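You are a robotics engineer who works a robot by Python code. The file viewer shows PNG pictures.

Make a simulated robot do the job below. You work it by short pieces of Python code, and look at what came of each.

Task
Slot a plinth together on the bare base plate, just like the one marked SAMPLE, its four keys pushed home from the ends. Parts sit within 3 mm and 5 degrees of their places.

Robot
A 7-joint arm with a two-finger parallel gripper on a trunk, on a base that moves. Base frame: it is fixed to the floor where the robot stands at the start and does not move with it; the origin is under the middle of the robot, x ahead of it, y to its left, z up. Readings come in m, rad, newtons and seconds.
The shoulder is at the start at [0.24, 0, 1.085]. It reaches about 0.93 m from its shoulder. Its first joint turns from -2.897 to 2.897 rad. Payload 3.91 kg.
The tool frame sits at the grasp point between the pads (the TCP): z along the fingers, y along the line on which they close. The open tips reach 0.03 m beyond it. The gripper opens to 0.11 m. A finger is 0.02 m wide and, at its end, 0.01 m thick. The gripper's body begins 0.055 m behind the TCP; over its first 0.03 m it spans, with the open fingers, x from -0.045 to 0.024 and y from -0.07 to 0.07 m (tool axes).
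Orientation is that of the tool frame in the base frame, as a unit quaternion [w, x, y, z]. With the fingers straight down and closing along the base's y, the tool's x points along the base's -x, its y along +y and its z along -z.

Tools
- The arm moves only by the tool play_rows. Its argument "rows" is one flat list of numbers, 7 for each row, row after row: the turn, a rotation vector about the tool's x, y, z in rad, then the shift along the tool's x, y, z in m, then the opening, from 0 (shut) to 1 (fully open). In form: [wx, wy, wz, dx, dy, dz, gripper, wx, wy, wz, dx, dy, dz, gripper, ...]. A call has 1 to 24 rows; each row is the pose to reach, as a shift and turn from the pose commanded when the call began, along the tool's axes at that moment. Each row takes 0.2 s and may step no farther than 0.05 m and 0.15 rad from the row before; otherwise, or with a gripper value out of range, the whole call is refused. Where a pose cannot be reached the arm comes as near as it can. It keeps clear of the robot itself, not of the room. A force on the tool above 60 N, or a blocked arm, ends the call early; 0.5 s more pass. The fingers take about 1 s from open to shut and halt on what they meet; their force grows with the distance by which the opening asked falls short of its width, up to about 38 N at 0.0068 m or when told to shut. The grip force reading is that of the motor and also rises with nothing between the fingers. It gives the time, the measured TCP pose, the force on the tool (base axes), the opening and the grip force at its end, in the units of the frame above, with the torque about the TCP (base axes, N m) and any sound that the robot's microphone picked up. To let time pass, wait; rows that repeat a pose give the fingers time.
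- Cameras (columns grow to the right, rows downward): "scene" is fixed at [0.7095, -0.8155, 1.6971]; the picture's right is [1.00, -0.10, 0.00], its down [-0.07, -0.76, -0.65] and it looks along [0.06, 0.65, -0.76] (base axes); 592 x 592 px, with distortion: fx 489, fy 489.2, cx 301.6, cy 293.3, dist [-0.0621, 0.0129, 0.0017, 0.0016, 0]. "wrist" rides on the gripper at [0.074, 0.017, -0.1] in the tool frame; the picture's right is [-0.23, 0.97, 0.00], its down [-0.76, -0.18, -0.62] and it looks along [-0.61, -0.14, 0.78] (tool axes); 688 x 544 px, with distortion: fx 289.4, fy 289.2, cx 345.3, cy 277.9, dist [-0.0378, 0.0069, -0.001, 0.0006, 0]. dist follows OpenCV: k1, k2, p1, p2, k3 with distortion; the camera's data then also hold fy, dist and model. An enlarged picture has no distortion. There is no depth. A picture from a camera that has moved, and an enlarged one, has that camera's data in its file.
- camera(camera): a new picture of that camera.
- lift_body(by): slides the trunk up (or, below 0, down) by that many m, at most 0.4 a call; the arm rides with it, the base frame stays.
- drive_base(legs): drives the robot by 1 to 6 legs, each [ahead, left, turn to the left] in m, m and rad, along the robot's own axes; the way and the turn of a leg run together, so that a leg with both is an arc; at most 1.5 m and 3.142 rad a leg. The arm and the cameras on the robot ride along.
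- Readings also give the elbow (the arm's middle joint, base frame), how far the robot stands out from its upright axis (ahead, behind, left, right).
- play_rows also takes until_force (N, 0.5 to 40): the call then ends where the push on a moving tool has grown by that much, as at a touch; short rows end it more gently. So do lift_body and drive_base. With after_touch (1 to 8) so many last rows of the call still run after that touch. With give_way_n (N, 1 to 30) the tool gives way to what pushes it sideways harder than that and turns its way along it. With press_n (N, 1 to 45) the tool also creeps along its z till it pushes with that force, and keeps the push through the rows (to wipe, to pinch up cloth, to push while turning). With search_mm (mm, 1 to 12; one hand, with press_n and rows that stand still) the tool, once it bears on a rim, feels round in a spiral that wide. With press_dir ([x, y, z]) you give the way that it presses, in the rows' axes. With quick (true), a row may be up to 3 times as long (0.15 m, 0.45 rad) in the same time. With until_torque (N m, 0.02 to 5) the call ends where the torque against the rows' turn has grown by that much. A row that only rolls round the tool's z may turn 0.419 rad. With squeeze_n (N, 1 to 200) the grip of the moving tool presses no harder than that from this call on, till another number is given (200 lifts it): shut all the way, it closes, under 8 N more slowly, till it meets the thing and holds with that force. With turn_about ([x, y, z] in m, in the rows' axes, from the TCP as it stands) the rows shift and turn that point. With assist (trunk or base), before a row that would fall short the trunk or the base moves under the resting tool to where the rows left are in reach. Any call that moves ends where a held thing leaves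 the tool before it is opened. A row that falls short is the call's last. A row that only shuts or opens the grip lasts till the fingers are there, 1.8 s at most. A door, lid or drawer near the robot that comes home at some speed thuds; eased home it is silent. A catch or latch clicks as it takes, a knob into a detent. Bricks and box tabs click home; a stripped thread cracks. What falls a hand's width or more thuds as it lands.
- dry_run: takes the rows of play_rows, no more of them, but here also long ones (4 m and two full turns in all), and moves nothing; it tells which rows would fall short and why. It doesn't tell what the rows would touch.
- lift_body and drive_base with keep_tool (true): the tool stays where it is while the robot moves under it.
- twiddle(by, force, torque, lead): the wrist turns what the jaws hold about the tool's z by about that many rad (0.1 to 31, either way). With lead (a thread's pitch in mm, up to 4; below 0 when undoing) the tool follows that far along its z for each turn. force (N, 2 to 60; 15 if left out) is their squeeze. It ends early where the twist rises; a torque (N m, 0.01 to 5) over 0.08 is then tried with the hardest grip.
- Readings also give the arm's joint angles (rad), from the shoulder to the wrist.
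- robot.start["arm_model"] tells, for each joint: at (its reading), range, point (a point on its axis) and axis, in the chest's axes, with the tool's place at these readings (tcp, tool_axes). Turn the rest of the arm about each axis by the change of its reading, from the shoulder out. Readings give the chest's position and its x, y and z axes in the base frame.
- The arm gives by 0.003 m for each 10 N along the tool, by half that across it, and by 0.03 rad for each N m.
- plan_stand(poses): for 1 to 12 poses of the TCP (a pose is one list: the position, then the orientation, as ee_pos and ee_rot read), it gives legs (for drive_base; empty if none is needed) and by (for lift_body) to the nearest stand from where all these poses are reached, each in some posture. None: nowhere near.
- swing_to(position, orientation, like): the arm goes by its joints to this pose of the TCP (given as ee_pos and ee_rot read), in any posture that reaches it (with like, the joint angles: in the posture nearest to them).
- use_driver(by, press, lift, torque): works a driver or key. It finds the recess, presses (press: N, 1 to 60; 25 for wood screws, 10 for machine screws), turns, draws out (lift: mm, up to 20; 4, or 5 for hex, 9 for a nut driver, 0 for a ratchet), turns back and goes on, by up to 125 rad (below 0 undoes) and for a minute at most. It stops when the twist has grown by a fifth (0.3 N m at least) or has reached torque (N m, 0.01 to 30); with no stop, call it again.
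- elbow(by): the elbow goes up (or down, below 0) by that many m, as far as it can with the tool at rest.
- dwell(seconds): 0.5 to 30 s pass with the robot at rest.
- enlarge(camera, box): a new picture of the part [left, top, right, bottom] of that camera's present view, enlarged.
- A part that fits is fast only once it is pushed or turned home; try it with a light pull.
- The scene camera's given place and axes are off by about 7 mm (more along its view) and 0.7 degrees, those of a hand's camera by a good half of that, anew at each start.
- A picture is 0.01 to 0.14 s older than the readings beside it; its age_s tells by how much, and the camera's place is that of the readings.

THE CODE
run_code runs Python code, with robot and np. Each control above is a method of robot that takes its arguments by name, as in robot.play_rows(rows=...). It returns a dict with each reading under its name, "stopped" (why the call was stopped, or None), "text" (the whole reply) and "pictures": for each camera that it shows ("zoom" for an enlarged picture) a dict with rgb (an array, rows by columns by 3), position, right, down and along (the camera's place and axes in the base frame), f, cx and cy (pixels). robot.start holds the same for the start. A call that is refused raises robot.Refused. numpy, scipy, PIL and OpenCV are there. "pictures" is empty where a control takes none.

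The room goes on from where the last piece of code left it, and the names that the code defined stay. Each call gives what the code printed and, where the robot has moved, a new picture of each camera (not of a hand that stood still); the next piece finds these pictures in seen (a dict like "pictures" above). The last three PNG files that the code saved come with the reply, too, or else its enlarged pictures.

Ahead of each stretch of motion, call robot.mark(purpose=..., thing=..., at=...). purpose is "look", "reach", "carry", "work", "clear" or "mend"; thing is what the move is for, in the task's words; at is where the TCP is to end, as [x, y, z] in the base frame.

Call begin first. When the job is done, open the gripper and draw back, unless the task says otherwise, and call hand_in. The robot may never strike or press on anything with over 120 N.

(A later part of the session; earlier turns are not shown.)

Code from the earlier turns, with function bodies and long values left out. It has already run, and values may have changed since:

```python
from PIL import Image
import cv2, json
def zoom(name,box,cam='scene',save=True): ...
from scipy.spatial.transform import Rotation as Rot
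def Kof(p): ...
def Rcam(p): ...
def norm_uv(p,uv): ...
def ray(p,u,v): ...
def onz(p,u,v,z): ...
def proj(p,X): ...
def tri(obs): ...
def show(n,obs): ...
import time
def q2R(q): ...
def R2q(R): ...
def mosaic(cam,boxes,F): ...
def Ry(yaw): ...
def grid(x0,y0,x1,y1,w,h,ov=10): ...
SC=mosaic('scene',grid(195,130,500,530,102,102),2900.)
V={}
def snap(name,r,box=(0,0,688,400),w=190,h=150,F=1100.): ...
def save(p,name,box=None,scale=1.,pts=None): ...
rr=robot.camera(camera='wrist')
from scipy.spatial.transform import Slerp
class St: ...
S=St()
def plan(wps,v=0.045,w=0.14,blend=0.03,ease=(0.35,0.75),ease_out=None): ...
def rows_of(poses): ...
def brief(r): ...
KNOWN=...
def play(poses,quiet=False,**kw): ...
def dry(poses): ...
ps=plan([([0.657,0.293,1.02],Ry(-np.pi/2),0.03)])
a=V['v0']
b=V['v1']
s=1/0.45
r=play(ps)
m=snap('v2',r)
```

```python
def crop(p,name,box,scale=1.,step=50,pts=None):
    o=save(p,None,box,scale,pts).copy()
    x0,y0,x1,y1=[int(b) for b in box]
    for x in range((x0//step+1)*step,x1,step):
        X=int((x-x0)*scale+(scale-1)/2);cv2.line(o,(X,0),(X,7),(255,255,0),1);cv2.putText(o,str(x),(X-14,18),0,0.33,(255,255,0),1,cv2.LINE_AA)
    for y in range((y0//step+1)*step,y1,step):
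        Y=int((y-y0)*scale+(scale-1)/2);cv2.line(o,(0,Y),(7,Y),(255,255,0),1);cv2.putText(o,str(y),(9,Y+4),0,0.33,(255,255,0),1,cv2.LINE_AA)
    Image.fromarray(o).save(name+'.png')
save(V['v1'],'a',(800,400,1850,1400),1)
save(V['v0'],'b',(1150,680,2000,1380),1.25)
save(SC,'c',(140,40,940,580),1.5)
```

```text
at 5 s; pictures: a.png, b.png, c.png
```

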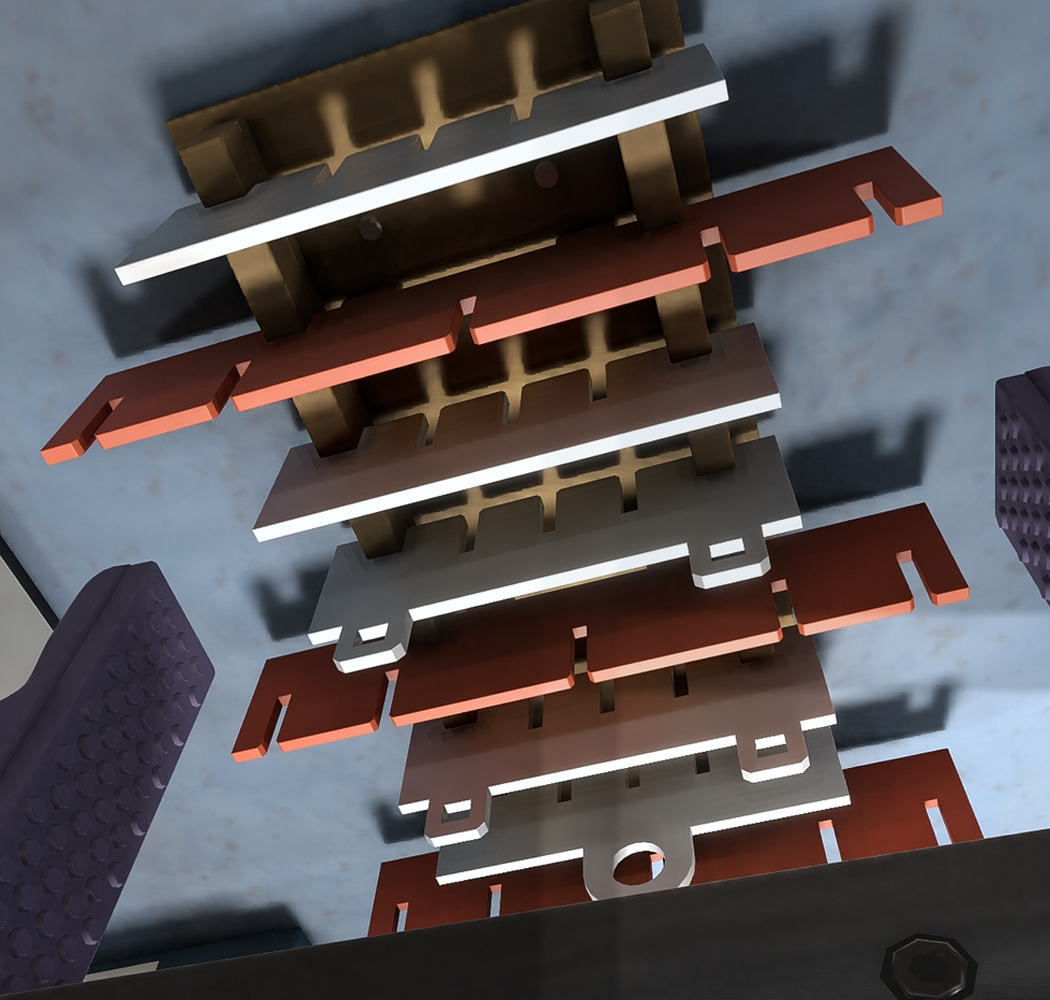

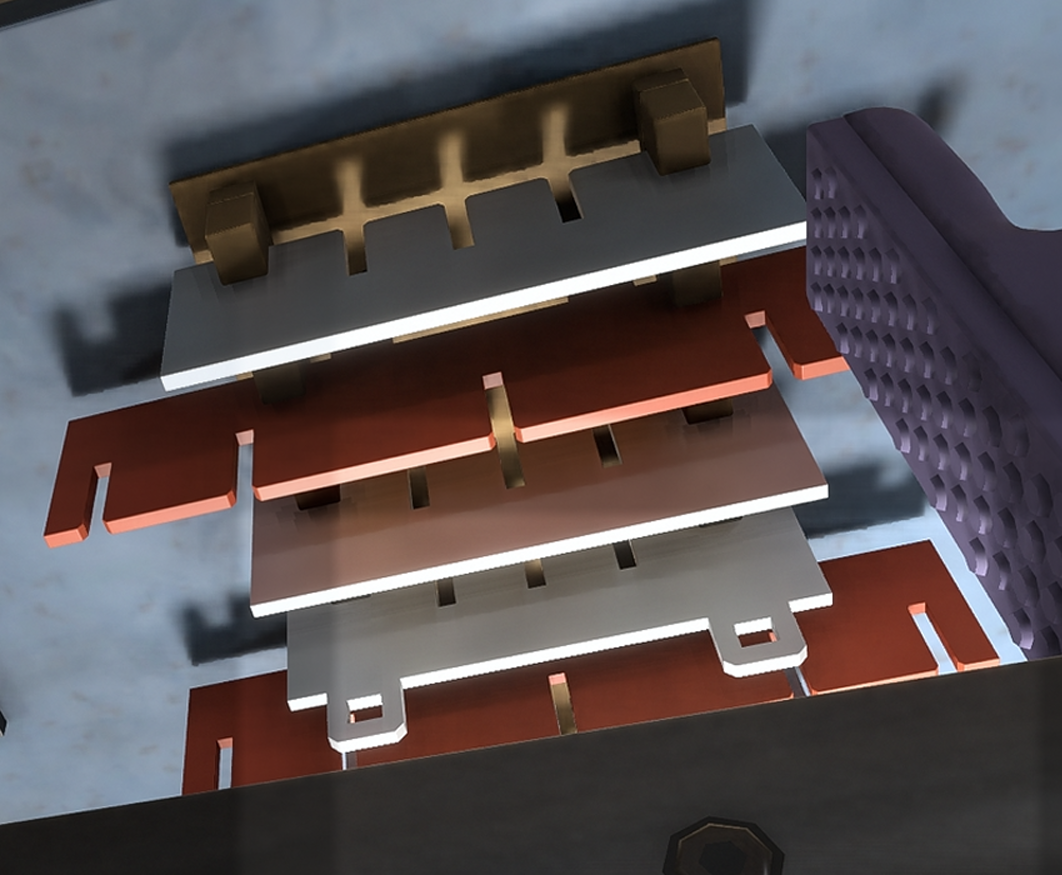

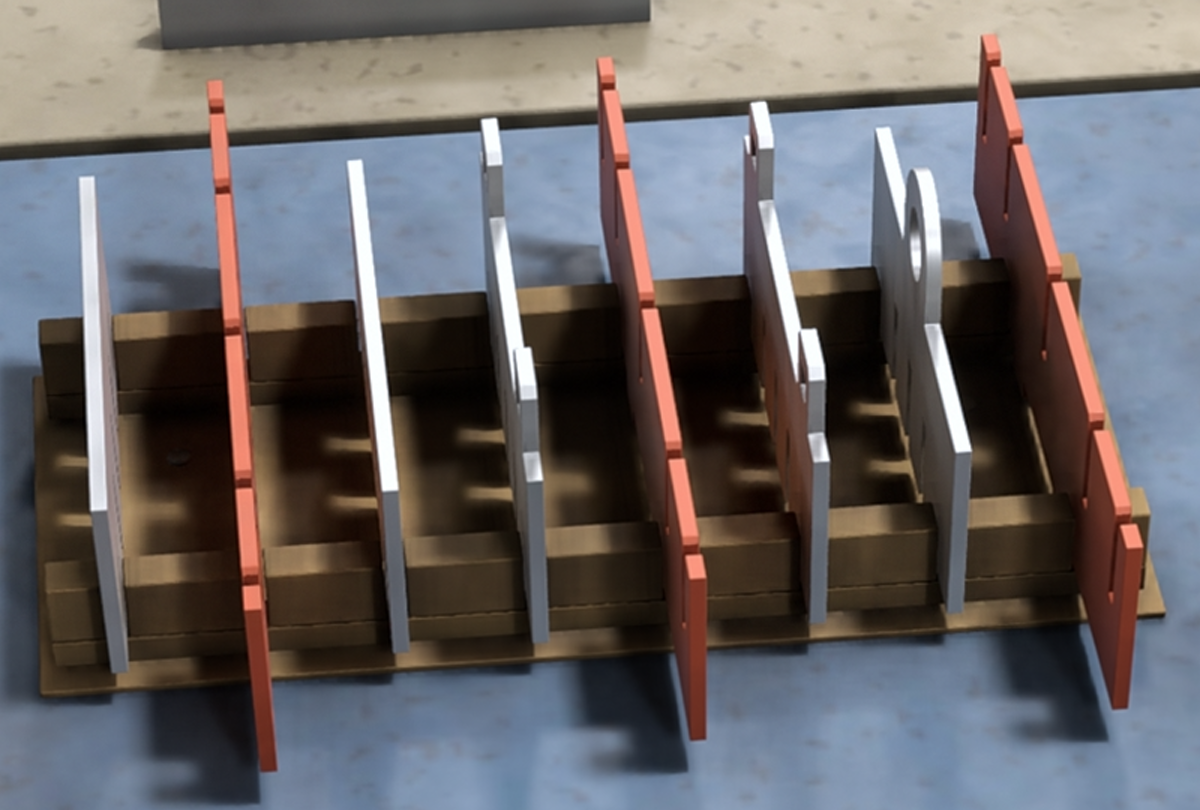

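```python
src = r'''
import numpy as np, cv2
from scipy.spatial.transform import Rotation as Rot
from scipy.optimize import least_squares
from scipy.ndimage import map_coordinates
def rv(x): return cv2.Rodrigues(np.asarray(x,float))[0]
def circ(cx,cy,r,n=24,a0=0,a1=2*np.pi,end=False):
    a=np.linspace(a0,a1,n,endpoint=end);return np.c_[cx+r*np.cos(a),cy+r*np.sin(a)]
def rect(cx,cy,w,h): return np.array([[cx-w/2,cy-h/2],[cx+w/2,cy-h/2],[cx+w/2,cy+h/2],[cx-w/2,cy+h/2]])
# a solid = (loops, w0, w1, axis); loops: outer CCW, holes CW ; axis 'x': (u,v,w)->(y,z,x) ; 'z': (x,y,z); 'y': (u,v,w)->(z,x,y)
PERM={'x':np.array([[0,0,1],[1,0,0],[0,1,0.]]),'z':np.eye(3),'y':np.array([[0,1,0],[0,0,1],[1,0,0.]])}
def shape(kind,P):
    t=P['t'];H=P['H'];c=P['ch'];ws=P['ws']
    if kind=='red':
        L=P['Lr']/2;pts=[(-L,0)]
        for y in(-P['ty'],P['ty']):
            a=P['tw']/2;d=P['td'];k=P['tc']
            pts+=[(y-a,0),(y-a,-d+k),(y-a+k,-d),(y+a-k,-d),(y+a,-d+k),(y+a,0)]
        pts+=[(L,0),(L,H)]
        for y in(P['s2'],P['s1'],0,-P['s1'],-P['s2']):
            a=ws/2;pts+=[(y+a+c,H),(y+a,H-c),(y+a,P['sd']),(y-a,P['sd']),(y-a,H-c),(y-a-c,H)]
        pts+=[(-L,H)]
        return [([np.array(pts)],-t/2,t/2,'x')]
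    if kind in('plain','lug','eye'):
        L=P['Lc']/2;pts=[(-L,0)];holes=[]
        for y in(-P['px'],0,P['px']):
            a=ws/2;pts+=[(y-a-c,0),(y-a,c),(y-a,P['sd2']),(y+a,P['sd2']),(y+a,c),(y+a+c,0)]
        pts+=[(L,0),(L,H)]
        if kind=='lug':
            for y in(P['lx'],-P['lx']):
                a=P['lw']/2;h=H+P['lh'];k=P['lc']
                pts+=[(y+a,H),(y+a,h-k),(y+a-k,h),(y-a+k,h),(y-a,h-k),(y-a,H)]
                holes.append(rect(y,H+(P['w0']+P['w1'])/2,P['ww'],P['w1']-P['w0'])[::-1])
        if kind=='eye':
            pts+=[(P['eR'],H)]+[tuple(q) for q in circ(0,H+P['ez'],P['eR'],13,0,np.pi,True)]+[(-P['eR'],H)]
            holes.append(circ(0,H+P['ez'],P['er'],20)[::-1])
        pts+=[(-L,H)]
        return [([np.array(pts)]+holes,-t/2,t/2,'x')]
    if kind=='base':
        lo=[rect(0,0,P['bw'],P['bl'])]
        for y in(-1,1):
            for x in(-1,0,1): lo.append(rect(x*P['px'],y*P['ty'],P['bsw'],P['bsl'])[::-1])
            for x in(-1,1): lo.append(circ(x*P['hx'],y*P['hy'],P['hr'],16)[::-1])
        return [(lo,-P['bt'],0,'z')]
    if kind=='strap':
        lo=[rect(P['so'],0,P['sw'],P['sl'])]
        for y in(-1,1):
            lo.append(rect(0,y*P['s1'],P['ssl'],P['ssw'])[::-1]);lo.append(circ(0,y*P['hy'],P['shr'],16)[::-1])
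        return [(lo,0,P['st'],'z')]
    if kind=='pillar':
        return [([circ(0,0,P['pr'],24)],0,P['ph'],'z'),([circ(0,0,P['pp'],16)],P['ph'],P['ph']+P['pt'],'z'),([circ(0,0,P['pp'],16)],-P['pb'],0,'z')]
    if kind=='key':  # origin: head's bottom centre, shank along +y
        a=P['kw']/2;l=P['kl']/2;b=P['ksw']/2;e=l+P['ksl']
        return [([rect(0,0,2*a,2*l)],0,P['kh'],'z'),([np.array([(-b,l),(b,l),(b,e-P['ktl']),(P['ktw']/2,e),(-P['ktw']/2,e),(-b,e-P['ktl'])])],P['kz0'],P['kz1'],'z')]
def edges(sol):
    A=[];B=[];N1=[];N2=[];SM=[]
    for loops,w0,w1,ax in sol:
        M=PERM[ax]
        for lp in loops:
            n=len(lp);nx=np.roll(lp,-1,0);d=nx-lp;nr=np.c_[d[:,1],-d[:,0],np.zeros(n)];nr/=np.linalg.norm(nr,axis=1)[:,None]+1e-12
            a0=np.c_[lp,np.full(n,w0)];a1=np.c_[lp,np.full(n,w1)];b0=np.roll(a0,-1,0);b1=np.roll(a1,-1,0)
            ez=np.tile([0,0,1.],(n,1));pr=np.roll(nr,1,0)
            A.append(np.r_[a0,a1,a0]@M.T);B.append(np.r_[b0,b1,a1]@M.T);N1.append(np.r_[nr,nr,nr]@M.T);N2.append(np.r_[-ez,ez,pr]@M.T)
            SM.append(np.r_[np.zeros(2*n,bool),(nr*pr).sum(1)>0.9])
    return [np.concatenate(x) for x in(A,B,N1,N2,SM)]
def occluded(sol,R,T,C,X,eps=0.0004):
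    # rays from X toward camera C
    occ=np.zeros(len(X),bool)
    for loops,w0,w1,ax in sol:
        M=R@PERM[ax];x=(X-T)@M;c=(C-T)@M;d=c-x;ln=np.linalg.norm(d,axis=1)
        dz=np.where(abs(d[:,2])<1e-9,1e-9,d[:,2])
        ta=(w0+2e-5-x[:,2])/dz;tb=(w1-2e-5-x[:,2])/dz
        t0=np.maximum(np.minimum(ta,tb),eps/ln);t1=np.minimum(np.maximum(ta,tb),1)
        p=x[:,:2]+d[:,:2]*t0[:,None];q=x[:,:2]+d[:,:2]*t1[:,None]
        E0=np.concatenate(loops);E1=np.concatenate([np.roll(l,-1,0) for l in loops])
        lo=E0.min(0);hi=E0.max(0)
        k=np.where((t1>t0)&(np.maximum(p,q)>lo).all(1)&(np.minimum(p,q)<hi).all(1)&~occ)[0]
        if not len(k): continue
        p=p[k][:,None];q=q[k][:,None];e=(E1-E0)[None];r=q-p;f=E0[None]-p
        cr=lambda a,b:a[...,0]*b[...,1]-a[...,1]*b[...,0]
        den=cr(r,e);den=np.where(abs(den)<1e-16,1e-16,den);tt=cr(f,e)/den;uu=cr(f,r)/den
        hit=((tt>0)&(tt<1)&(uu>=0)&(uu<=1)).any(1)
        ey=np.where(abs(e[...,1])<1e-16,1e-16,e[...,1])
        ins=(((E0[None,:,1]>p[...,1])!=(E1[None,:,1]>p[...,1]))&(p[...,0]<E0[None,:,0]+(p[...,1]-E0[None,:,1])*e[...,0]/ey)).sum(1)%2==1
        occ[k]=hit|ins
    return occ
def pin(m,Rc,C,X):
    x=(X-C)@Rc;z=np.maximum(x[:,2],1e-3);return np.c_[m['cx']+m['f']*x[:,0]/z,m['cy']+m['f']*x[:,1]/z]
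'''
open('geo.py','w').write(src);exec(src)
P=dict(t=.006,H=.06,ch=.002,ws=.0075,Lr=.27,Lc=.18,ty=.037,tw=.018,td=.007,tc=.002,s1=.075,s2=.12,sd=.03,sd2=.03,px=.031,lx=.062,lw=.026,lh=.022,lc=.003,w0=.006,w1=.016,ww=.014,eR=.022,er=.011,ez=.02,
 bw=.19,bl=.29,bt=.008,bsw=.0075,bsl=.02,hx=.062,hy=.037,hr=.0055,so=0.,sw=.05,sl=.27,ssl=.028,ssw=.008,shr=.0055,st=.006,pr=.01,ph=.06,pp=.0045,pt=.005,pb=.007,
 kw=.02,kl=.02,kh=.02,ksw=.012,ksl=.035,ktl=.008,ktw=.007,kz0=0.0,kz1=.008)
P={k:float(v) for k,v in P.items()}
MR0=(V['v0']['R'].T@Rcam(V['v0'])+Ry(0.002).T@Rcam(V['v1'])+V['v2']['R'].T@Rcam(V['v2']))/3
U,_,Vt=np.linalg.svd(MR0);MR0=U@Vt;MT0=np.array([0.0737,0.0173,-0.1])
print(MR0.T, V['v2']['R'].T@(V['v2']['position']-V['v2']['ee']))
P['mount']=np.zeros(6);P['scene']=np.zeros(6)
PRI={'mount':(np.zeros(6),np.array([.003,.003,.004,.006,.006,.006])),'scene':(np.zeros(6),np.array([.008,.01,.01,.012,.012,.012]))}
SC['name']='scene'
def reg(name):
    m=V[name];m['name']=name
    R2=Rcam(m)@MR0.T;p2=m['position']-R2@MT0
    m['R0']=m['R']@rv(0.5*Rot.from_matrix(m['R'].T@R2).as_rotvec());m['p0']=(m['ee']+p2)/2
    P[name]=np.zeros(6);PRI[name]=(np.zeros(6),np.array([.0007]*3+[.0015]*3))
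for n in V: reg(n)
def tcp_of(P,m):
    d=P[m['name']];return rv(d[3:])@m['R0'],m['p0']+d[:3]
def cam_of(P,m):
    if m['name'].startswith('scene'):
        d=P['scene'];return rv(d[3:])@Rcam(m),m['position']+d[:3]
    R,p=tcp_of(P,m);d=P['mount'];return R@rv(d[3:])@MR0,p+R@(MT0+d[:3])
OBJ={} # name: dict(kind,R0)  pose in P[name]=(x,y,z,rx,ry,rz)
def addobj(name,kind,pos,yaw=0.,sig=(.02,.02,.02,.02,.02,.05)):
    OBJ[name]=dict(kind=kind,R0=rv([0,0,yaw]));P[name]=np.r_[pos,0,0,0].astype(float);PRI[name]=(P[name].copy(),np.array(sig))
def pose_of(P,name):
    d=P[name];return rv(d[3:])@OBJ[name]['R0'],d[:3]
RACK=['plain1','red1','plain2','lug1','red2','lug2','eye','red3']
for i,n in enumerate(RACK): addobj(n,n.rstrip('123'),[0.6+0.042*i,0.293,0.87],0.03,sig=(.03,.03,.03,.002,.05,.05))
addobj('base','base',[0.69,-0.068,0.868],0.03,sig=(.03,.03,.03,.0005,.0005,.05))
PT=[]
def loc(P,n,code):
    kind=OBJ[n]['kind']
    if callable(code): return np.array(code(P))
    sx,sy,top=code;L=P['Lr'] if kind=='red' else P['Lc']
    return np.array([sx*P['t']/2,sy*L/2,top*P['H']])
def addpts(m,off,sc,lst):
    for n,code,u,v in lst: PT.append((m,n,code,np.array([(u+.5)/sc-.5+off[0],(v+.5)/sc-.5+off[1]])))
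def tp(n,sy,top,a,b=None): return [(n,(-1,sy,top),*a)]+([(n,(1,sy,top),*b)] if b else [])
l=tp('plain1',-1,1,(114,269),(123,285))+tp('plain1',1,1,(726,80),(728,99))+tp('red1',-1,1,(41,451),(50,465))+tp('red1',1,1,(941,195),(942,213))+tp('red1',-1,0,(106,376))+tp('red1',1,0,(891,146))
l+=[('red1',lambda P:(-P['t']/2,-P['s2'],P['sd']),115,400),('red1',lambda P:(-P['t']/2,-P['s1'],P['sd']),244,363),('red1',lambda P:(-P['t']/2,0,P['sd']),468,298),('red1',lambda P:(-P['t']/2,P['s1'],P['sd']),710,229),('red1',lambda P:(-P['t']/2,P['s2'],P['sd']),863,184)]
l+=tp('plain2',-1,1,(253,530),(259,542))+tp('plain2',1,1,(779,393),(780,407))+tp('plain2',-1,0,(291,449))+tp('plain2',1,0,(751,323))+tp('lug1',-1,1,(307,635),(311,645))+tp('lug1',1,1,(801,516),(802,528))+tp('lug1',-1,0,(336,547))+tp('lug1',1,0,(774,436))
l+=tp('red2',-1,1,(232,753),(236,762))+tp('red2',1,1,(969,588),(969,599))+tp('red2',-1,0,(267,659))+tp('red2',1,0,(923,503))+tp('lug2',-1,1,(399,804),(402,813))+tp('lug2',1,1,(835,714),(836,723))+tp('eye',-1,1,(436,876),(439,884))+tp('eye',1,1,(850,796),(850,804))+tp('red3',-1,0,(382,863))+tp('red3',1,0,(947,749))
l+=[('eye',lambda P:(-P['t']/2,-P['eR'],P['H']),583,849),('eye',lambda P:(-P['t']/2,P['eR'],P['H']),692,828),('eye',lambda P:(-P['t']/2,0,P['H']+P['ez']),637,864)]
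addpts(V['v1'],(800,400),1,l)
l=tp('plain1',-1,1,(161,376),(166,391))+tp('plain1',-1,0,(175,270))+tp('plain1',1,0,(754,124))+tp('red1',-1,1,(44,537),(49,548))+tp('red1',-1,0,(69,421))+tp('plain2',-1,1,(250,605),(254,617))+tp('plain2',1,1,(827,485),(828,497))+tp('lug1',-1,1,(287,700),(291,711))+tp('lug1',1,1,(832,594),(832,604))+tp('red2',-1,0,(190,688))+tp('red2',1,0,(930,540))
l+=[('plain1',lambda P:(-P['t']/2,-P['px'],P['sd2']),358,272),('plain1',lambda P:(-P['t']/2,0,P['sd2']),464,247),('plain1',lambda P:(-P['t']/2,P['px'],P['sd2']),572,220)]
l+=[('lug1',lambda P:(-P['t']/2,-P['lx']-P['lw']/2,P['H']),326,694),('lug1',lambda P:(-P['t']/2,-P['lx']+P['lw']/2,P['H']),401,679),('lug1',lambda P:(-P['t']/2,P['lx']-P['lw']/2,P['H']),708,619),('lug1',lambda P:(-P['t']/2,P['lx']+P['lw']/2,P['H']),789,603),('lug1',lambda P:(-P['t']/2,P['lx'],P['H']+P['lh']),766,659),
 ('lug1',lambda P:(-P['t']/2,P['lx']-P['ww']/2,P['H']+P['w0']),734,624),('lug1',lambda P:(-P['t']/2,P['lx']+P['ww']/2,P['H']+P['w1']),777,641)]
addpts(V['v0'],(1150,680),1.25,l)
l=tp('plain1',1,1,(79,178),(94,177))+tp('plain1',-1,1,(91,512),(107,511))+tp('plain1',-1,0,(111,672),(128,671))+tp('red1',1,1,(207,81),(222,80))+tp('red1',-1,1,(245,597),(262,596))+tp('red1',-1,0,(260,771),(277,770))+tp('plain2',1,1,(347,161),(362,160))+tp('plain2',-1,1,(382,491),(398,490))+tp('plain2',-1,0,(393,653),(409,652))+tp('lug1',-1,1,(526,481),(542,480))+tp('lug1',-1,0,(533,642),(549,641))+tp('red2',1,1,(597,58),(612,57))+tp('red2',-1,1,(689,567),(706,566))+tp('red2',-1,0,(690,740),(706,739))+tp('lug2',-1,1,(814,461),(830,460))+tp('lug2',-1,0,(810,623),(826,622))+tp('eye',1,1,(875,128),(890,127))+tp('eye',-1,1,(955,452),(971,451))+tp('eye',-1,0,(947,612),(963,611))+tp('red3',1,1,(982,35),(997,34))+tp('red3',-1,1,(1126,547),(1143,546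))+tp('red3',-1,0,(1111,708),(1128,707))
addpts(SC,(140,40),1.5,l)
hole=lambda a,b:(lambda P:(a*P['hx'],b*P['hy'],0));cor=lambda a,b:(lambda P:(a*P['bw']/2,b*P['bl']/2,0))
addpts(V['v2'],(0,0),.45,tp('plain1',1,1,(351,136),(363,134))+[('plain1',(1,1,0),423,127)]+tp('plain2',1,1,(612,38),(626,33))+tp('red1',-1,1,(651,578),(659,577))+tp('red2',-1,1,(887,532),(896,530))+tp('lug2',-1,1,(992,434),(1002,432))+tp('eye',-1,1,(1098,411),(1109,408))+tp('red3',-1,1,(1165,480),(1175,477)))
addpts(SC,(0,0),.5,[('base',hole(-1,1),143,438),('base',hole(1,1),294,426),('base',hole(-1,-1),147,510),('base',hole(1,-1),305,496),('base',cor(-1,1),97,349),('base',cor(1,1),321,333),('base',cor(1,-1),369,605),('base',cor(-1,-1),106,629)])
addpts(V['v0'],(0,0),.45,[('base',hole(-1,-1),280,499),('base',hole(-1,1),348,482),('base',cor(-1,-1),164,493),('base',cor(-1,1),433,425),('base',cor(1,1),519,567)])
addpts(V['v1'],(0,0),.45,[('base',hole(-1,-1),118,406),('base',hole(-1,1),191,384),('base',hole(1,-1),225,512),('base',hole(1,1),290,496),('base',cor(-1,1),274,305),('base',cor(1,-1),166,556)])
def solve(free,resf,loss='soft_l1',fs=1.,nfev=15,cov=False):
    sz=[np.size(P[k]) for k in free];ix=np.r_[0,np.cumsum(sz)]
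    x0=np.concatenate([np.atleast_1d(P[k]) for k in free]).astype(float)
    def un(x):
        Q=dict(P)
        for k,a,b in zip(free,ix[:-1],ix[1:]): Q[k]=x[a:b].copy() if np.ndim(P[k]) else float(x[a])
        return Q
    def pri(Q): return np.concatenate([np.atleast_1d((Q[k]-PRI[k][0])/PRI[k][1]) if k in PRI else np.atleast_1d((Q[k]-P[k])/0.003) for k in free])
    x=x0.copy()
    for it in range(nfev):
        Q=un(x);r0=resf(Q);p0=pri(Q)
        J=np.zeros((len(r0)+len(p0),len(x)))
        for j in range(len(x)):
            y=x.copy();y[j]+=1e-6;Q=un(y);J[:,j]=(np.r_[resf(Q),pri(Q)]-np.r_[r0,p0])/1e-6
        dx=np.zeros(len(x));rr=np.r_[r0,p0]
        for k in range(8):
            e=(rr+J@dx)[:len(r0)]
            w=np.r_[1/(1+(e/fs)**2) if loss=='cauchy' else 1/np.sqrt(1+(e/fs)**2),np.ones(len(p0))]
            A=J.T@(J*w[:,None]);dx=-np.linalg.solve(A,J.T@(w*rr))
        x+=dx
        if abs(dx).max()<2e-5: break
    P.update(un(x))
    sd=np.sqrt(np.diag(np.linalg.inv(A)));S.sd={k:sd[a:b] for k,a,b in zip(free,ix[:-1],ix[1:])}
    return resf(P)
def ptres(Q,PT=PT):
    cams={};ps={};out=[]
    for m,n,code,uv in PT:
        if m['name'] not in cams: cams[m['name']]=cam_of(Q,m)
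        if n not in ps: ps[n]=pose_of(Q,n)
        R,T=ps[n];out.append(pin(m,*cams[m['name']],(R@loc(Q,n,code)+T)[None])[0]-uv)
    return np.concatenate(out)/1.5
dims='t H Lr Lc s1 s2 sd sd2 px lx lw lh ww w0 w1 eR ez bw bl hx hy'.split()
e=solve(['mount','scene','v0','v1','v2','base']+RACK+dims,ptres)
print('rms',np.sqrt(np.mean(e**2))*1.5,abs(e).max()*1.5)
for k in ['mount','scene','v0','v1','v2','base']+RACK: print(k,P[k],S.sd[k])
print({k:round(P[k]*1000,2) for k in dims})
```

```text
[[-0.2282  0.9736 -0.0001]
 [-0.7613 -0.1785 -0.6233]
 [-0.6069 -0.1421  0.782 ]] [ 0.0725  0.0171 -0.0994]
rms 1.1400117182575262 6.149581821543563
mount [-0.0009  0.0019  0.0013 -0.0027 -0.0027 -0.0013] [0.0009 0.0009 0.0035 0.0016 0.002  0.0037]
scene [-0.0076 -0.0123  0.0091  0.0068 -0.0095  0.0159] [0.0045 0.0041 0.0046 0.0019 0.0025 0.0037]
v0 [ 0.0001  0.0002  0.0004 -0.001  -0.0006  0.0007] [0.0006 0.0006 0.0005 0.0012 0.0013 0.0011]
v1 [-0.0001 -0.0001  0.      0.0013  0.0002 -0.0001] [0.0006 0.0006 0.0005 0.0012 0.0013 0.001 ]
v2 [ 0.     -0.     -0.0004  0.0003  0.0002 -0.0005] [0.0007 0.0007 0.0005 0.0014 0.0014 0.0011]
base [ 0.6923 -0.0666  0.864   0.      0.      0.0109] [0.0014 0.0014 0.0038 0.0005 0.0005 0.004 ]
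plain1 [0.5971 0.291  0.8689 0.     0.0036 0.0111] [0.0007 0.0007 0.0037 0.0017 0.0045 0.004 ]
red1 [ 0.6392  0.2929  0.8694 -0.0011  0.0008  0.0116] [0.0008 0.0007 0.0037 0.0016 0.0053 0.0038]
plain2 [ 0.6815  0.2943  0.8689  0.     -0.0003  0.0109] [0.0008 0.0008 0.0038 0.0017 0.0063 0.0041]
lug1 [ 0.7236  0.296   0.8693 -0.0002 -0.0021  0.0098] [0.0009 0.0008 0.0038 0.0019 0.0069 0.0045]
red2 [ 0.7655  0.2981  0.8691 -0.0005  0.0019  0.0103] [0.001  0.001  0.0038 0.0016 0.0065 0.004 ]
lug2 [ 0.8078  0.2996  0.869  -0.     -0.002   0.0101] [0.0012 0.0011 0.0038 0.002  0.0096 0.0054]
eye [ 0.8499  0.3015  0.8691  0.0004 -0.0024  0.0092] [0.0013 0.0012 0.0038 0.0018 0.0099 0.0047]
red3 [0.8918 0.3029 0.8694 0.0004 0.0014 0.0097] [0.0014 0.0014 0.0038 0.0016 0.0089 0.0042]
{'t': 4.41, 'H': 59.73, 'Lr': 269.89, 'Lc': 170.29, 's1': 75.2, 's2': 120.45, 'sd': 29.93, 'sd2': 29.59, 'px': 29.65, 'lx': 60.08, 'lw': 24.47, 'lh': 21.23, 'ww': 10.17, 'w0': 4.6, 'w1': 14.89, 'eR': 22.43, 'ez': 14.76, 'bw': 189.12, 'bl': 290.27, 'hx': 60.37, 'hy': 37.55}
at 5 s; pictures: none, as the robot has not moved
```

```python
src2=r'''
def body_mask(m,uv):
    n=(uv-[m['cx'],m['cy']])/m['f']
    return n[:,1]>np.interp(n[:,0],BODY[:,0],BODY[:,1])-0.008
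def finger_sol(gap,inf=0.0015):
    g=gap/2;out=[]
    for s in(-1,1):
        lp=np.array([(g-inf*.6,.03+inf),(g-inf*.6,-.06),(g+.018+inf,-.06),(g+.016+inf,.002),(g+.010+inf,.008),(g+.009+inf,.03+inf)])
        lp=lp*[s,1]
        if s<0: lp=lp[::-1]
        out.append(([lp],-.0105-inf,.0105+inf,'x'))
    return out
def vpose(Q,m,n):
    key=n+'@'+m['name']
    if key in OBJ and OBJ[key].get('hand'):
        R,p=tcp_of(Q,m);a,b=pose_of(Q,key);return R@a,p+R@b
    if key in OBJ: return pose_of(Q,key)
    if OBJ[n].get('hand'):
        R,p=tcp_of(Q,m);a,b=pose_of(Q,n);return R@a,p+R@b
    return pose_of(Q,n)
def samples(m,names,occl=(),step=10,margin=3):
    Rc,C=cam_of(P,m);H,W=m['rgb'].shape[:2];out=[]
    so={n:(OBJ[n].get('sol') or shape(OBJ[n]['kind'],P),)+vpose(P,m,n) for n in list(names)+list(occl)}
    oc=list(so.values())
    if not m['name'].startswith('scene'): oc.append((finger_sol(m['gap']),)+tcp_of(P,m))
    for n in names:
        sol,R,T=so[n];A,B,N1,N2,SM=edges(sol);c=(C-T)@R;mid=(A+B)/2;v=c-mid;v/=np.linalg.norm(v,axis=1)[:,None]
        f1=(N1*v).sum(1);f2=(N2*v).sum(1)
        ok=np.where(SM,(f1>0)!=(f2>0),(f1>0)|(f2>0))
        Aw=A@R.T+T;Bw=B@R.T+T
        ok&=(((Aw-C)@Rc)[:,2]>0.005)|(((Bw-C)@Rc)[:,2]>0.005)
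        a=pin(m,Rc,C,Aw);b=pin(m,Rc,C,Bw);ln=np.minimum(np.linalg.norm(a-b,axis=1),3000)
        ei=[];tt=[]
        for i in np.where(ok&(ln>3))[0]:
            k=max(1,int(min(ln[i]/step,40)));mg=min(margin/ln[i],.4)
            ei+=[i]*k;tt+=list(mg+(1-2*mg)*(np.arange(k)+.5)/k)
        ei=np.array(ei,int);tt=np.array(tt)
        if not len(ei): continue
        X=Aw[ei]+(Bw-Aw)[ei]*tt[:,None];uv=pin(m,Rc,C,X)
        k=(((X-C)@Rc)[:,2]>0.02)&(uv[:,0]>12)&(uv[:,0]<W-12)&(uv[:,1]>12)&(uv[:,1]<H-12)
        if not m['name'].startswith('scene'): k&=~body_mask(m,uv)
        ei,tt,X,uv=ei[k],tt[k],X[k],uv[k]
        for s2,R2,T2 in oc:
            if not len(X): break
            k=~occluded(s2,R2,T2,C,X);ei,tt,X,uv=ei[k],tt[k],X[k],uv[k]
        if not len(X): continue
        d=pin(m,Rc,C,X+(Bw-Aw)[ei]*1e-3)-uv;d/=np.linalg.norm(d,axis=1)[:,None]+1e-12
        out.append(dict(m=m,n=n,ei=ei,tt=tt,uv=uv,d=d,nr=np.c_[-d[:,1],d[:,0]],X=X))
    return out
def match(sm,rad=6,thr=2.0):
    if not sm: return sm
    from scipy.spatial import cKDTree
    m=sm[0]['m']
    if 'lin' not in m: m['lin']=cv2.GaussianBlur(m['rgb'].astype(np.float32),(0,0),0.7)
    im=m['lin'];o=np.arange(-rad-1,rad+1.01,.5)
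    alluv=np.concatenate([s['uv'] for s in sm]);alld=np.concatenate([s['d'] for s in sm]);tree=cKDTree(alluv)
    for s in sm:
        pr=0
        for a in(-2,0,2):
            q=s['uv'][:,None]+o[None,:,None]*s['nr'][:,None]+a*s['d'][:,None]
            pr=pr+cv2.remap(im,q[...,0].astype(np.float32),q[...,1].astype(np.float32),cv2.INTER_CUBIC)/3
        g=np.linalg.norm(pr[:,2:]-pr[:,:-2],axis=2);oo=o[1:-1]
        pk=np.zeros_like(g);pk[:,1:-1]=np.where((g[:,1:-1]>=g[:,:-2])&(g[:,1:-1]>g[:,2:]),g[:,1:-1],0)
        sc=np.minimum(pk,25)*np.exp(-.5*(oo/(rad*.6))**2)*(pk>0.25*pk.max(1)[:,None])+1e-3*pk
        j=np.clip(sc.argmax(1),1,len(oo)-2);i=np.arange(len(j))
        a,b,c=g[i,j-1],g[i,j],g[i,j+1];off=oo[j]+.5*np.clip(.5*(a-c)/np.minimum(a-2*b+c,-1e-6),-1,1)
        s['tg']=s['uv']+off[:,None]*s['nr'];s['w']=np.where(pk[i,j]>thr,np.minimum(b/12,1),0);s['off']=off
        for i,nb in enumerate(tree.query_ball_point(s['uv'],9)):
            dd=abs((alluv[nb]-s['uv'][i])@s['nr'][i]);par=abs(alld[nb]@s['d'][i])>0.95
            if (par&(dd>0.6)&(dd<3.5)).any(): s['w'][i]*=0.2
    return sm
_EC={}
def edres(Q,SMs,sig=1.0):
    cams={};out=[];key=tuple(v for v in Q.values() if isinstance(v,float))
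    if _EC.get('key')!=key: _EC.clear();_EC['key']=key
    for s in SMs:
        m=s['m'];n=s['n'];kind=OBJ[n]['kind']
        if m['name'] not in cams: cams[m['name']]=cam_of(Q,m)
        if kind not in _EC: _EC[kind]=edges(OBJ[n].get('sol') or shape(kind,Q))[:2]
        A,B=_EC[kind];R,T=vpose(Q,m,n)
        X=(A[s['ei']]+(B-A)[s['ei']]*s['tt'][:,None])@R.T+T
        out.append(((pin(m,*cams[m['name']],X)-s['tg'])*s['nr']).sum(1)*s['w']/sig)
    return np.concatenate(out)
def efit(vs,free,rads=(8,5,3,3),extra=None,step=10,verbose=True):
    for rad in rads:
        SMs=[]
        for m,names,occl in vs: SMs+=match(samples(m,names,occl,step),rad)
        sig=max(rad/3,1.)*1.5
        f=(lambda Q:edres(Q,SMs,sig)) if extra is None else (lambda Q:np.r_[edres(Q,SMs,sig),extra(Q)])
        solve(free,f,'cauchy',0.5,nfev=2)
    if verbose:
        for m,_,_ in vs:
            t=[]
            for s in SMs:
                if s['m'] is m:
                    k=s['w']>0.3;e=edres(P,[s])[k]/s['w'][k]
                    t.append('%s %d/%d %.2f'%(s['n'],k.sum(),len(k),np.median(abs(e)) if k.any() else -1))
            print(m['name'],' | '.join(t))
    return SMs
def overlay(m,names,occl=(),name='ov',box=None,scale=None,maxw=1300):
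    sm=samples(m,names,occl,step=4,margin=0.5)
    uv=np.concatenate([s['uv'] for s in sm])
    if box is None:
        box=np.r_[np.maximum(uv.min(0)-40,0),np.minimum(uv.max(0)+40,m['rgb'].shape[1::-1])]
    box=[int(b) for b in box]
    if scale is None: scale=min(2.5,maxw/(box[2]-box[0]),1100/(box[3]-box[1]))
    o=save(m,None,box,scale).copy()
    for u,v in (uv-box[:2]+.5)*scale-.5:
        cv2.circle(o,(int(u*16),int(v*16)),10,(0,255,0) ,-1,cv2.LINE_AA,4)
    Image.fromarray(o).save(name+'.png');print(name,'box',box,'scale',round(scale,3))
'''
open('geo2.py','w').write(src2);exec(src2)
m=V['v1']
BODY=(np.array([(-500,730),(170,730),(195,680),(222,632),(300,628),(960,532),(975,515),(1040,505),(1112,555),(1105,595),(1145,660),(1140,730),(3000,730)])/0.45-[m['cx'],m['cy']])/m['f']
BODY=BODY[np.argsort(BODY[:,0])];BODY[[0,1,-1,-2,-3],1]=[2,2,2,2,BODY[-3,1]]
BODY=(np.array([(-5000,1500),(165,1500),(170,720),(195,675),(222,630),(300,626),(960,532),(975,515),(1040,505),(1112,555),(1146,660),(1147,690),(1240,720),(5000,720)])/0.45-[m['cx'],m['cy']])/m['f']
addobj('rack','rackk',[0.7445,0.297,0.856],0.041)
OBJ['rack']['sol']=[([rect(0,y,0.335,0.016)],0,0.036,'z') for y in(-0.06,0.06)]
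P.update(t=.0048,Lr=.27,Lc=.17,H=.06,s1=.075,s2=.12,px=.03,lx=.06,hx=.06,hy=.0375,ty=.0375,ws=.006,bsw=.0065,hr=.005,ez=.015)
vs=[(V['v0'],RACK+['base'],['rack']),(V['v1'],RACK+['base'],['rack']),(V['v2'],RACK,['rack']),(SC,RACK+['base'],['rack'])]
dims='t H Lr Lc s1 s2 sd sd2 px lx lw lh lc ww w0 w1 eR er ez bw bl hx hy ws ch ty bsw bsl hr bt'.split()
t0=time.time()
SMs=efit(vs,['mount','scene','v0','v1','v2','base']+RACK+dims,rads=(5,4,3,3,3))
print(time.time()-t0)
for k in ['mount','scene','v0','v1','v2','base']+RACK: print(k,P[k],S.sd[k])
print({k:round(P[k]*1000,2) for k in dims})
overlay(V['v2'],RACK,['rack'],'a');overlay(V['v1'],RACK,['rack'],'b');overlay(SC,['base'],[],'c')
```

```text
v0 plain1 142/154 0.11 | red1 240/251 0.10 | plain2 122/138 0.13 | lug1 135/166 0.19 | red2 51/62 0.17 | lug2 0/5 -1.00 | base 190/245 0.07
v1 plain1 150/151 0.17 | red1 328/342 0.14 | plain2 153/159 0.10 | lug1 190/227 0.15 | red2 260/295 0.12 | lug2 171/183 0.15 | eye 89/125 0.18 | red3 53/63 0.11 | base 230/352 0.10
v2 plain1 160/163 0.17 | red1 405/425 0.15 | plain2 136/136 0.12 | lug1 364/371 0.21 | red2 373/387 0.14 | lug2 364/376 0.21 | eye 265/275 0.26 | red3 187/193 0.22
scene plain1 65/118 0.20 | red1 83/192 0.23 | plain2 50/117 0.21 | lug1 67/142 0.16 | red2 104/192 0.13 | lug2 78/142 0.17 | eye 94/143 0.15 | red3 140/192 0.12 | base 311/365 0.13
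22.788204669952393
mount [-0.0015  0.0013  0.0014 -0.0038 -0.003  -0.0012] [0.0008 0.0008 0.0035 0.001  0.0011 0.0036]
scene [-0.0089 -0.0056  0.0084  0.0051 -0.0091  0.0149] [0.004  0.0038 0.004  0.001  0.0011 0.0036]
v0 [ 0.0006  0.0003  0.0004 -0.0005  0.0007  0.0003] [0.0006 0.0006 0.0005 0.001  0.001  0.0009]
v1 [-0.0005 -0.0003 -0.0002  0.0009  0.0001 -0.0009] [0.0006 0.0006 0.0004 0.0009 0.001  0.0009]
v2 [ 0.     -0.     -0.0002 -0.0009  0.0003  0.0006] [0.0007 0.0007 0.0005 0.0011 0.0011 0.0009]
base [ 0.6912 -0.0648  0.8662 -0.     -0.0001  0.0099] [0.0013 0.0013 0.0037 0.0004 0.0005 0.0036]
plain1 [ 0.5971  0.2908  0.8706 -0.0002  0.0012  0.0098] [0.0006 0.0006 0.0037 0.0011 0.0012 0.0036]
red1 [ 0.639   0.2925  0.8706  0.0004 -0.0001  0.0099] [0.0007 0.0007 0.0037 0.0008 0.001  0.0036]
plain2 [ 0.6812  0.2941  0.8705 -0.0004 -0.0062  0.0092] [0.0007 0.0007 0.0037 0.0013 0.0013 0.0037]
lug1 [ 0.7226  0.2958  0.8705 -0.      0.002   0.01  ] [0.0008 0.0008 0.0037 0.0009 0.0012 0.0036]
red2 [ 0.7645  0.2975  0.8705 -0.0002  0.0014  0.0098] [0.0009 0.0009 0.0037 0.0009 0.0014 0.0036]
lug2 [0.8064 0.2992 0.8705 0.0007 0.0014 0.0107] [0.001  0.001  0.0037 0.0009 0.0015 0.0037]
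eye [0.8482 0.3009 0.8705 0.0006 0.0014 0.0103] [0.0011 0.0011 0.0037 0.001  0.0023 0.0037]
red3 [ 0.8902  0.3025  0.8705  0.0004 -0.0006  0.0098] [0.0012 0.0012 0.0037 0.001  0.0021 0.0037]
{'t': 4.72, 'H': 59.61, 'Lr': 269.0, 'Lc': 169.4, 's1': 74.79, 's2': 119.67, 'sd': 29.48, 'sd2': 30.02, 'px': 29.92, 'lx': 59.87, 'lw': 23.84, 'lh': 21.81, 'lc': 2.8, 'ww': 10.69, 'w0': 5.23, 'w1': 14.85, 'eR': 21.85, 'er': 11.03, 'ez': 13.95, 'bw': 188.92, 'bl': 289.05, 'hx': 59.82, 'hy': 37.4, 'ws': 5.96, 'ch': 1.51, 'ty': 37.41, 'bsw': 6.1, 'bsl': 20.89, 'hr': 5.49, 'bt': 7.58}
a box [738, 0, 2753, 1308] scale 0.645
b box [800, 403, 1817, 1349] scale 1.163
c box [153, 623, 778, 1310] scale 1.601
at 5 s; pictures: a.png, b.png, c.png
```

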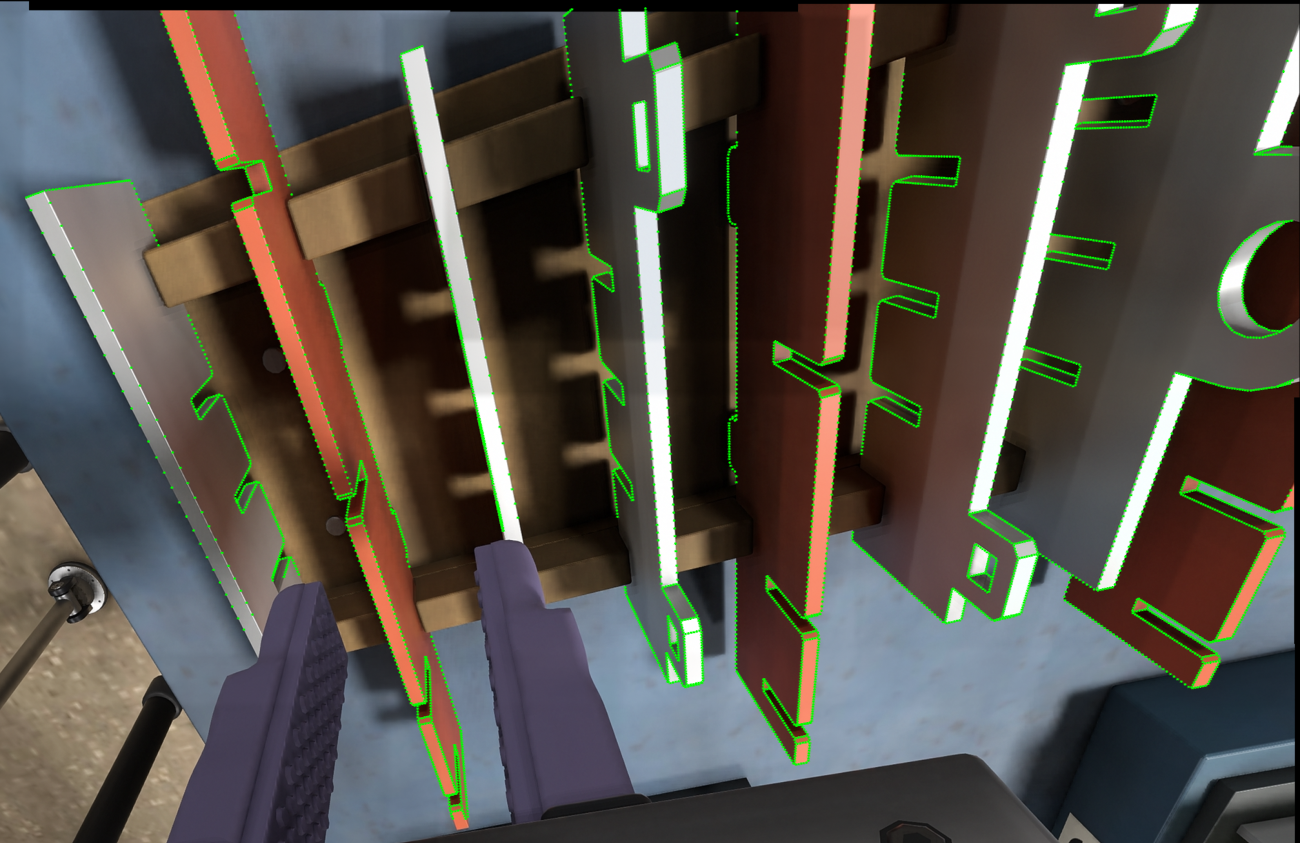

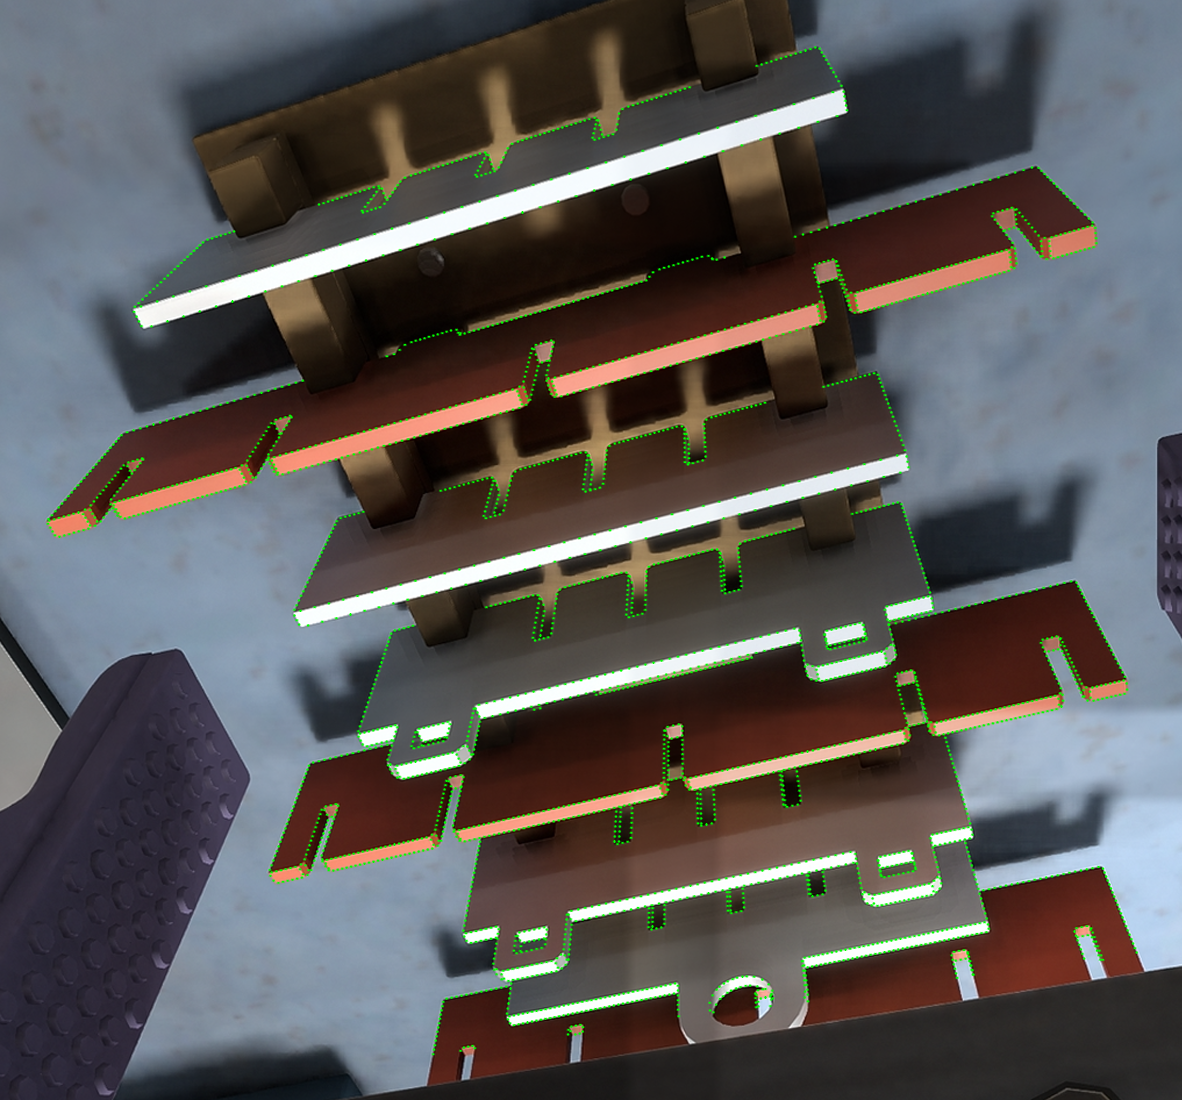

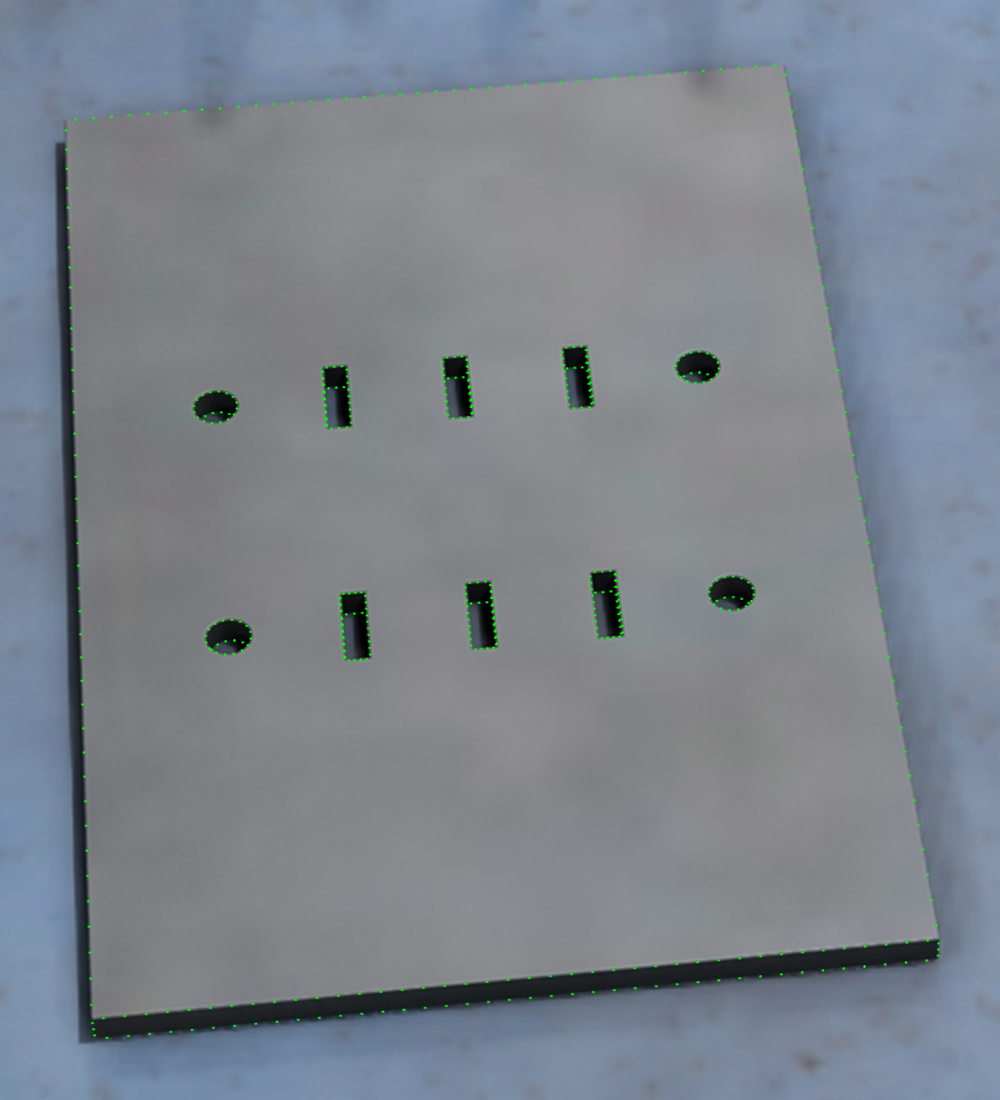

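```python
P.update(s1=.075,s2=.12,px=.03,lx=.06,hx=.06,hy=.0375,ty=.0375)
dims=[d for d in dims if d not in 's1 s2 px lx hx hy ty'.split()]
SMs=efit(vs,['mount','scene','v0','v1','v2','base']+RACK+dims,rads=(3,3),verbose=False)
print({k:round(P[k]*1000,2) for k in dims}); print(P['mount'],P['base'],P['red1'])
def gam(im,g=0.6): return (255*(im/255.)**g).astype(np.uint8)
a=gam(save(V['v1'],None,(700,930,1100,1400),2));b=gam(save(V['v1'],None,(1750,740,2150,1210),2))
Image.fromarray(np.hstack([a,b])).save('a.png')
a=gam(save(V['v2'],None,(1000,800,1750,1300),2));Image.fromarray(a).save('b.png')
```

```text
{'t': 4.73, 'H': 59.79, 'Lr': 269.7, 'Lc': 169.82, 'sd': 29.57, 'sd2': 30.11, 'lw': 23.89, 'lh': 21.89, 'lc': 2.83, 'ww': 10.66, 'w0': 5.27, 'w1': 14.89, 'eR': 21.92, 'er': 11.06, 'ez': 13.99, 'bw': 189.4, 'bl': 289.77, 'ws': 5.97, 'ch': 1.52, 'bsw': 6.11, 'bsl': 20.94, 'hr': 5.5, 'bt': 7.61}
[-0.0012  0.0015  0.0014 -0.0039 -0.0029 -0.0012] [ 0.6914 -0.0655  0.8653 -0.     -0.0001  0.0099] [ 0.6391  0.2927  0.8697  0.0005 -0.0001  0.0099]
at 5 s; pictures: a.png, b.png
```

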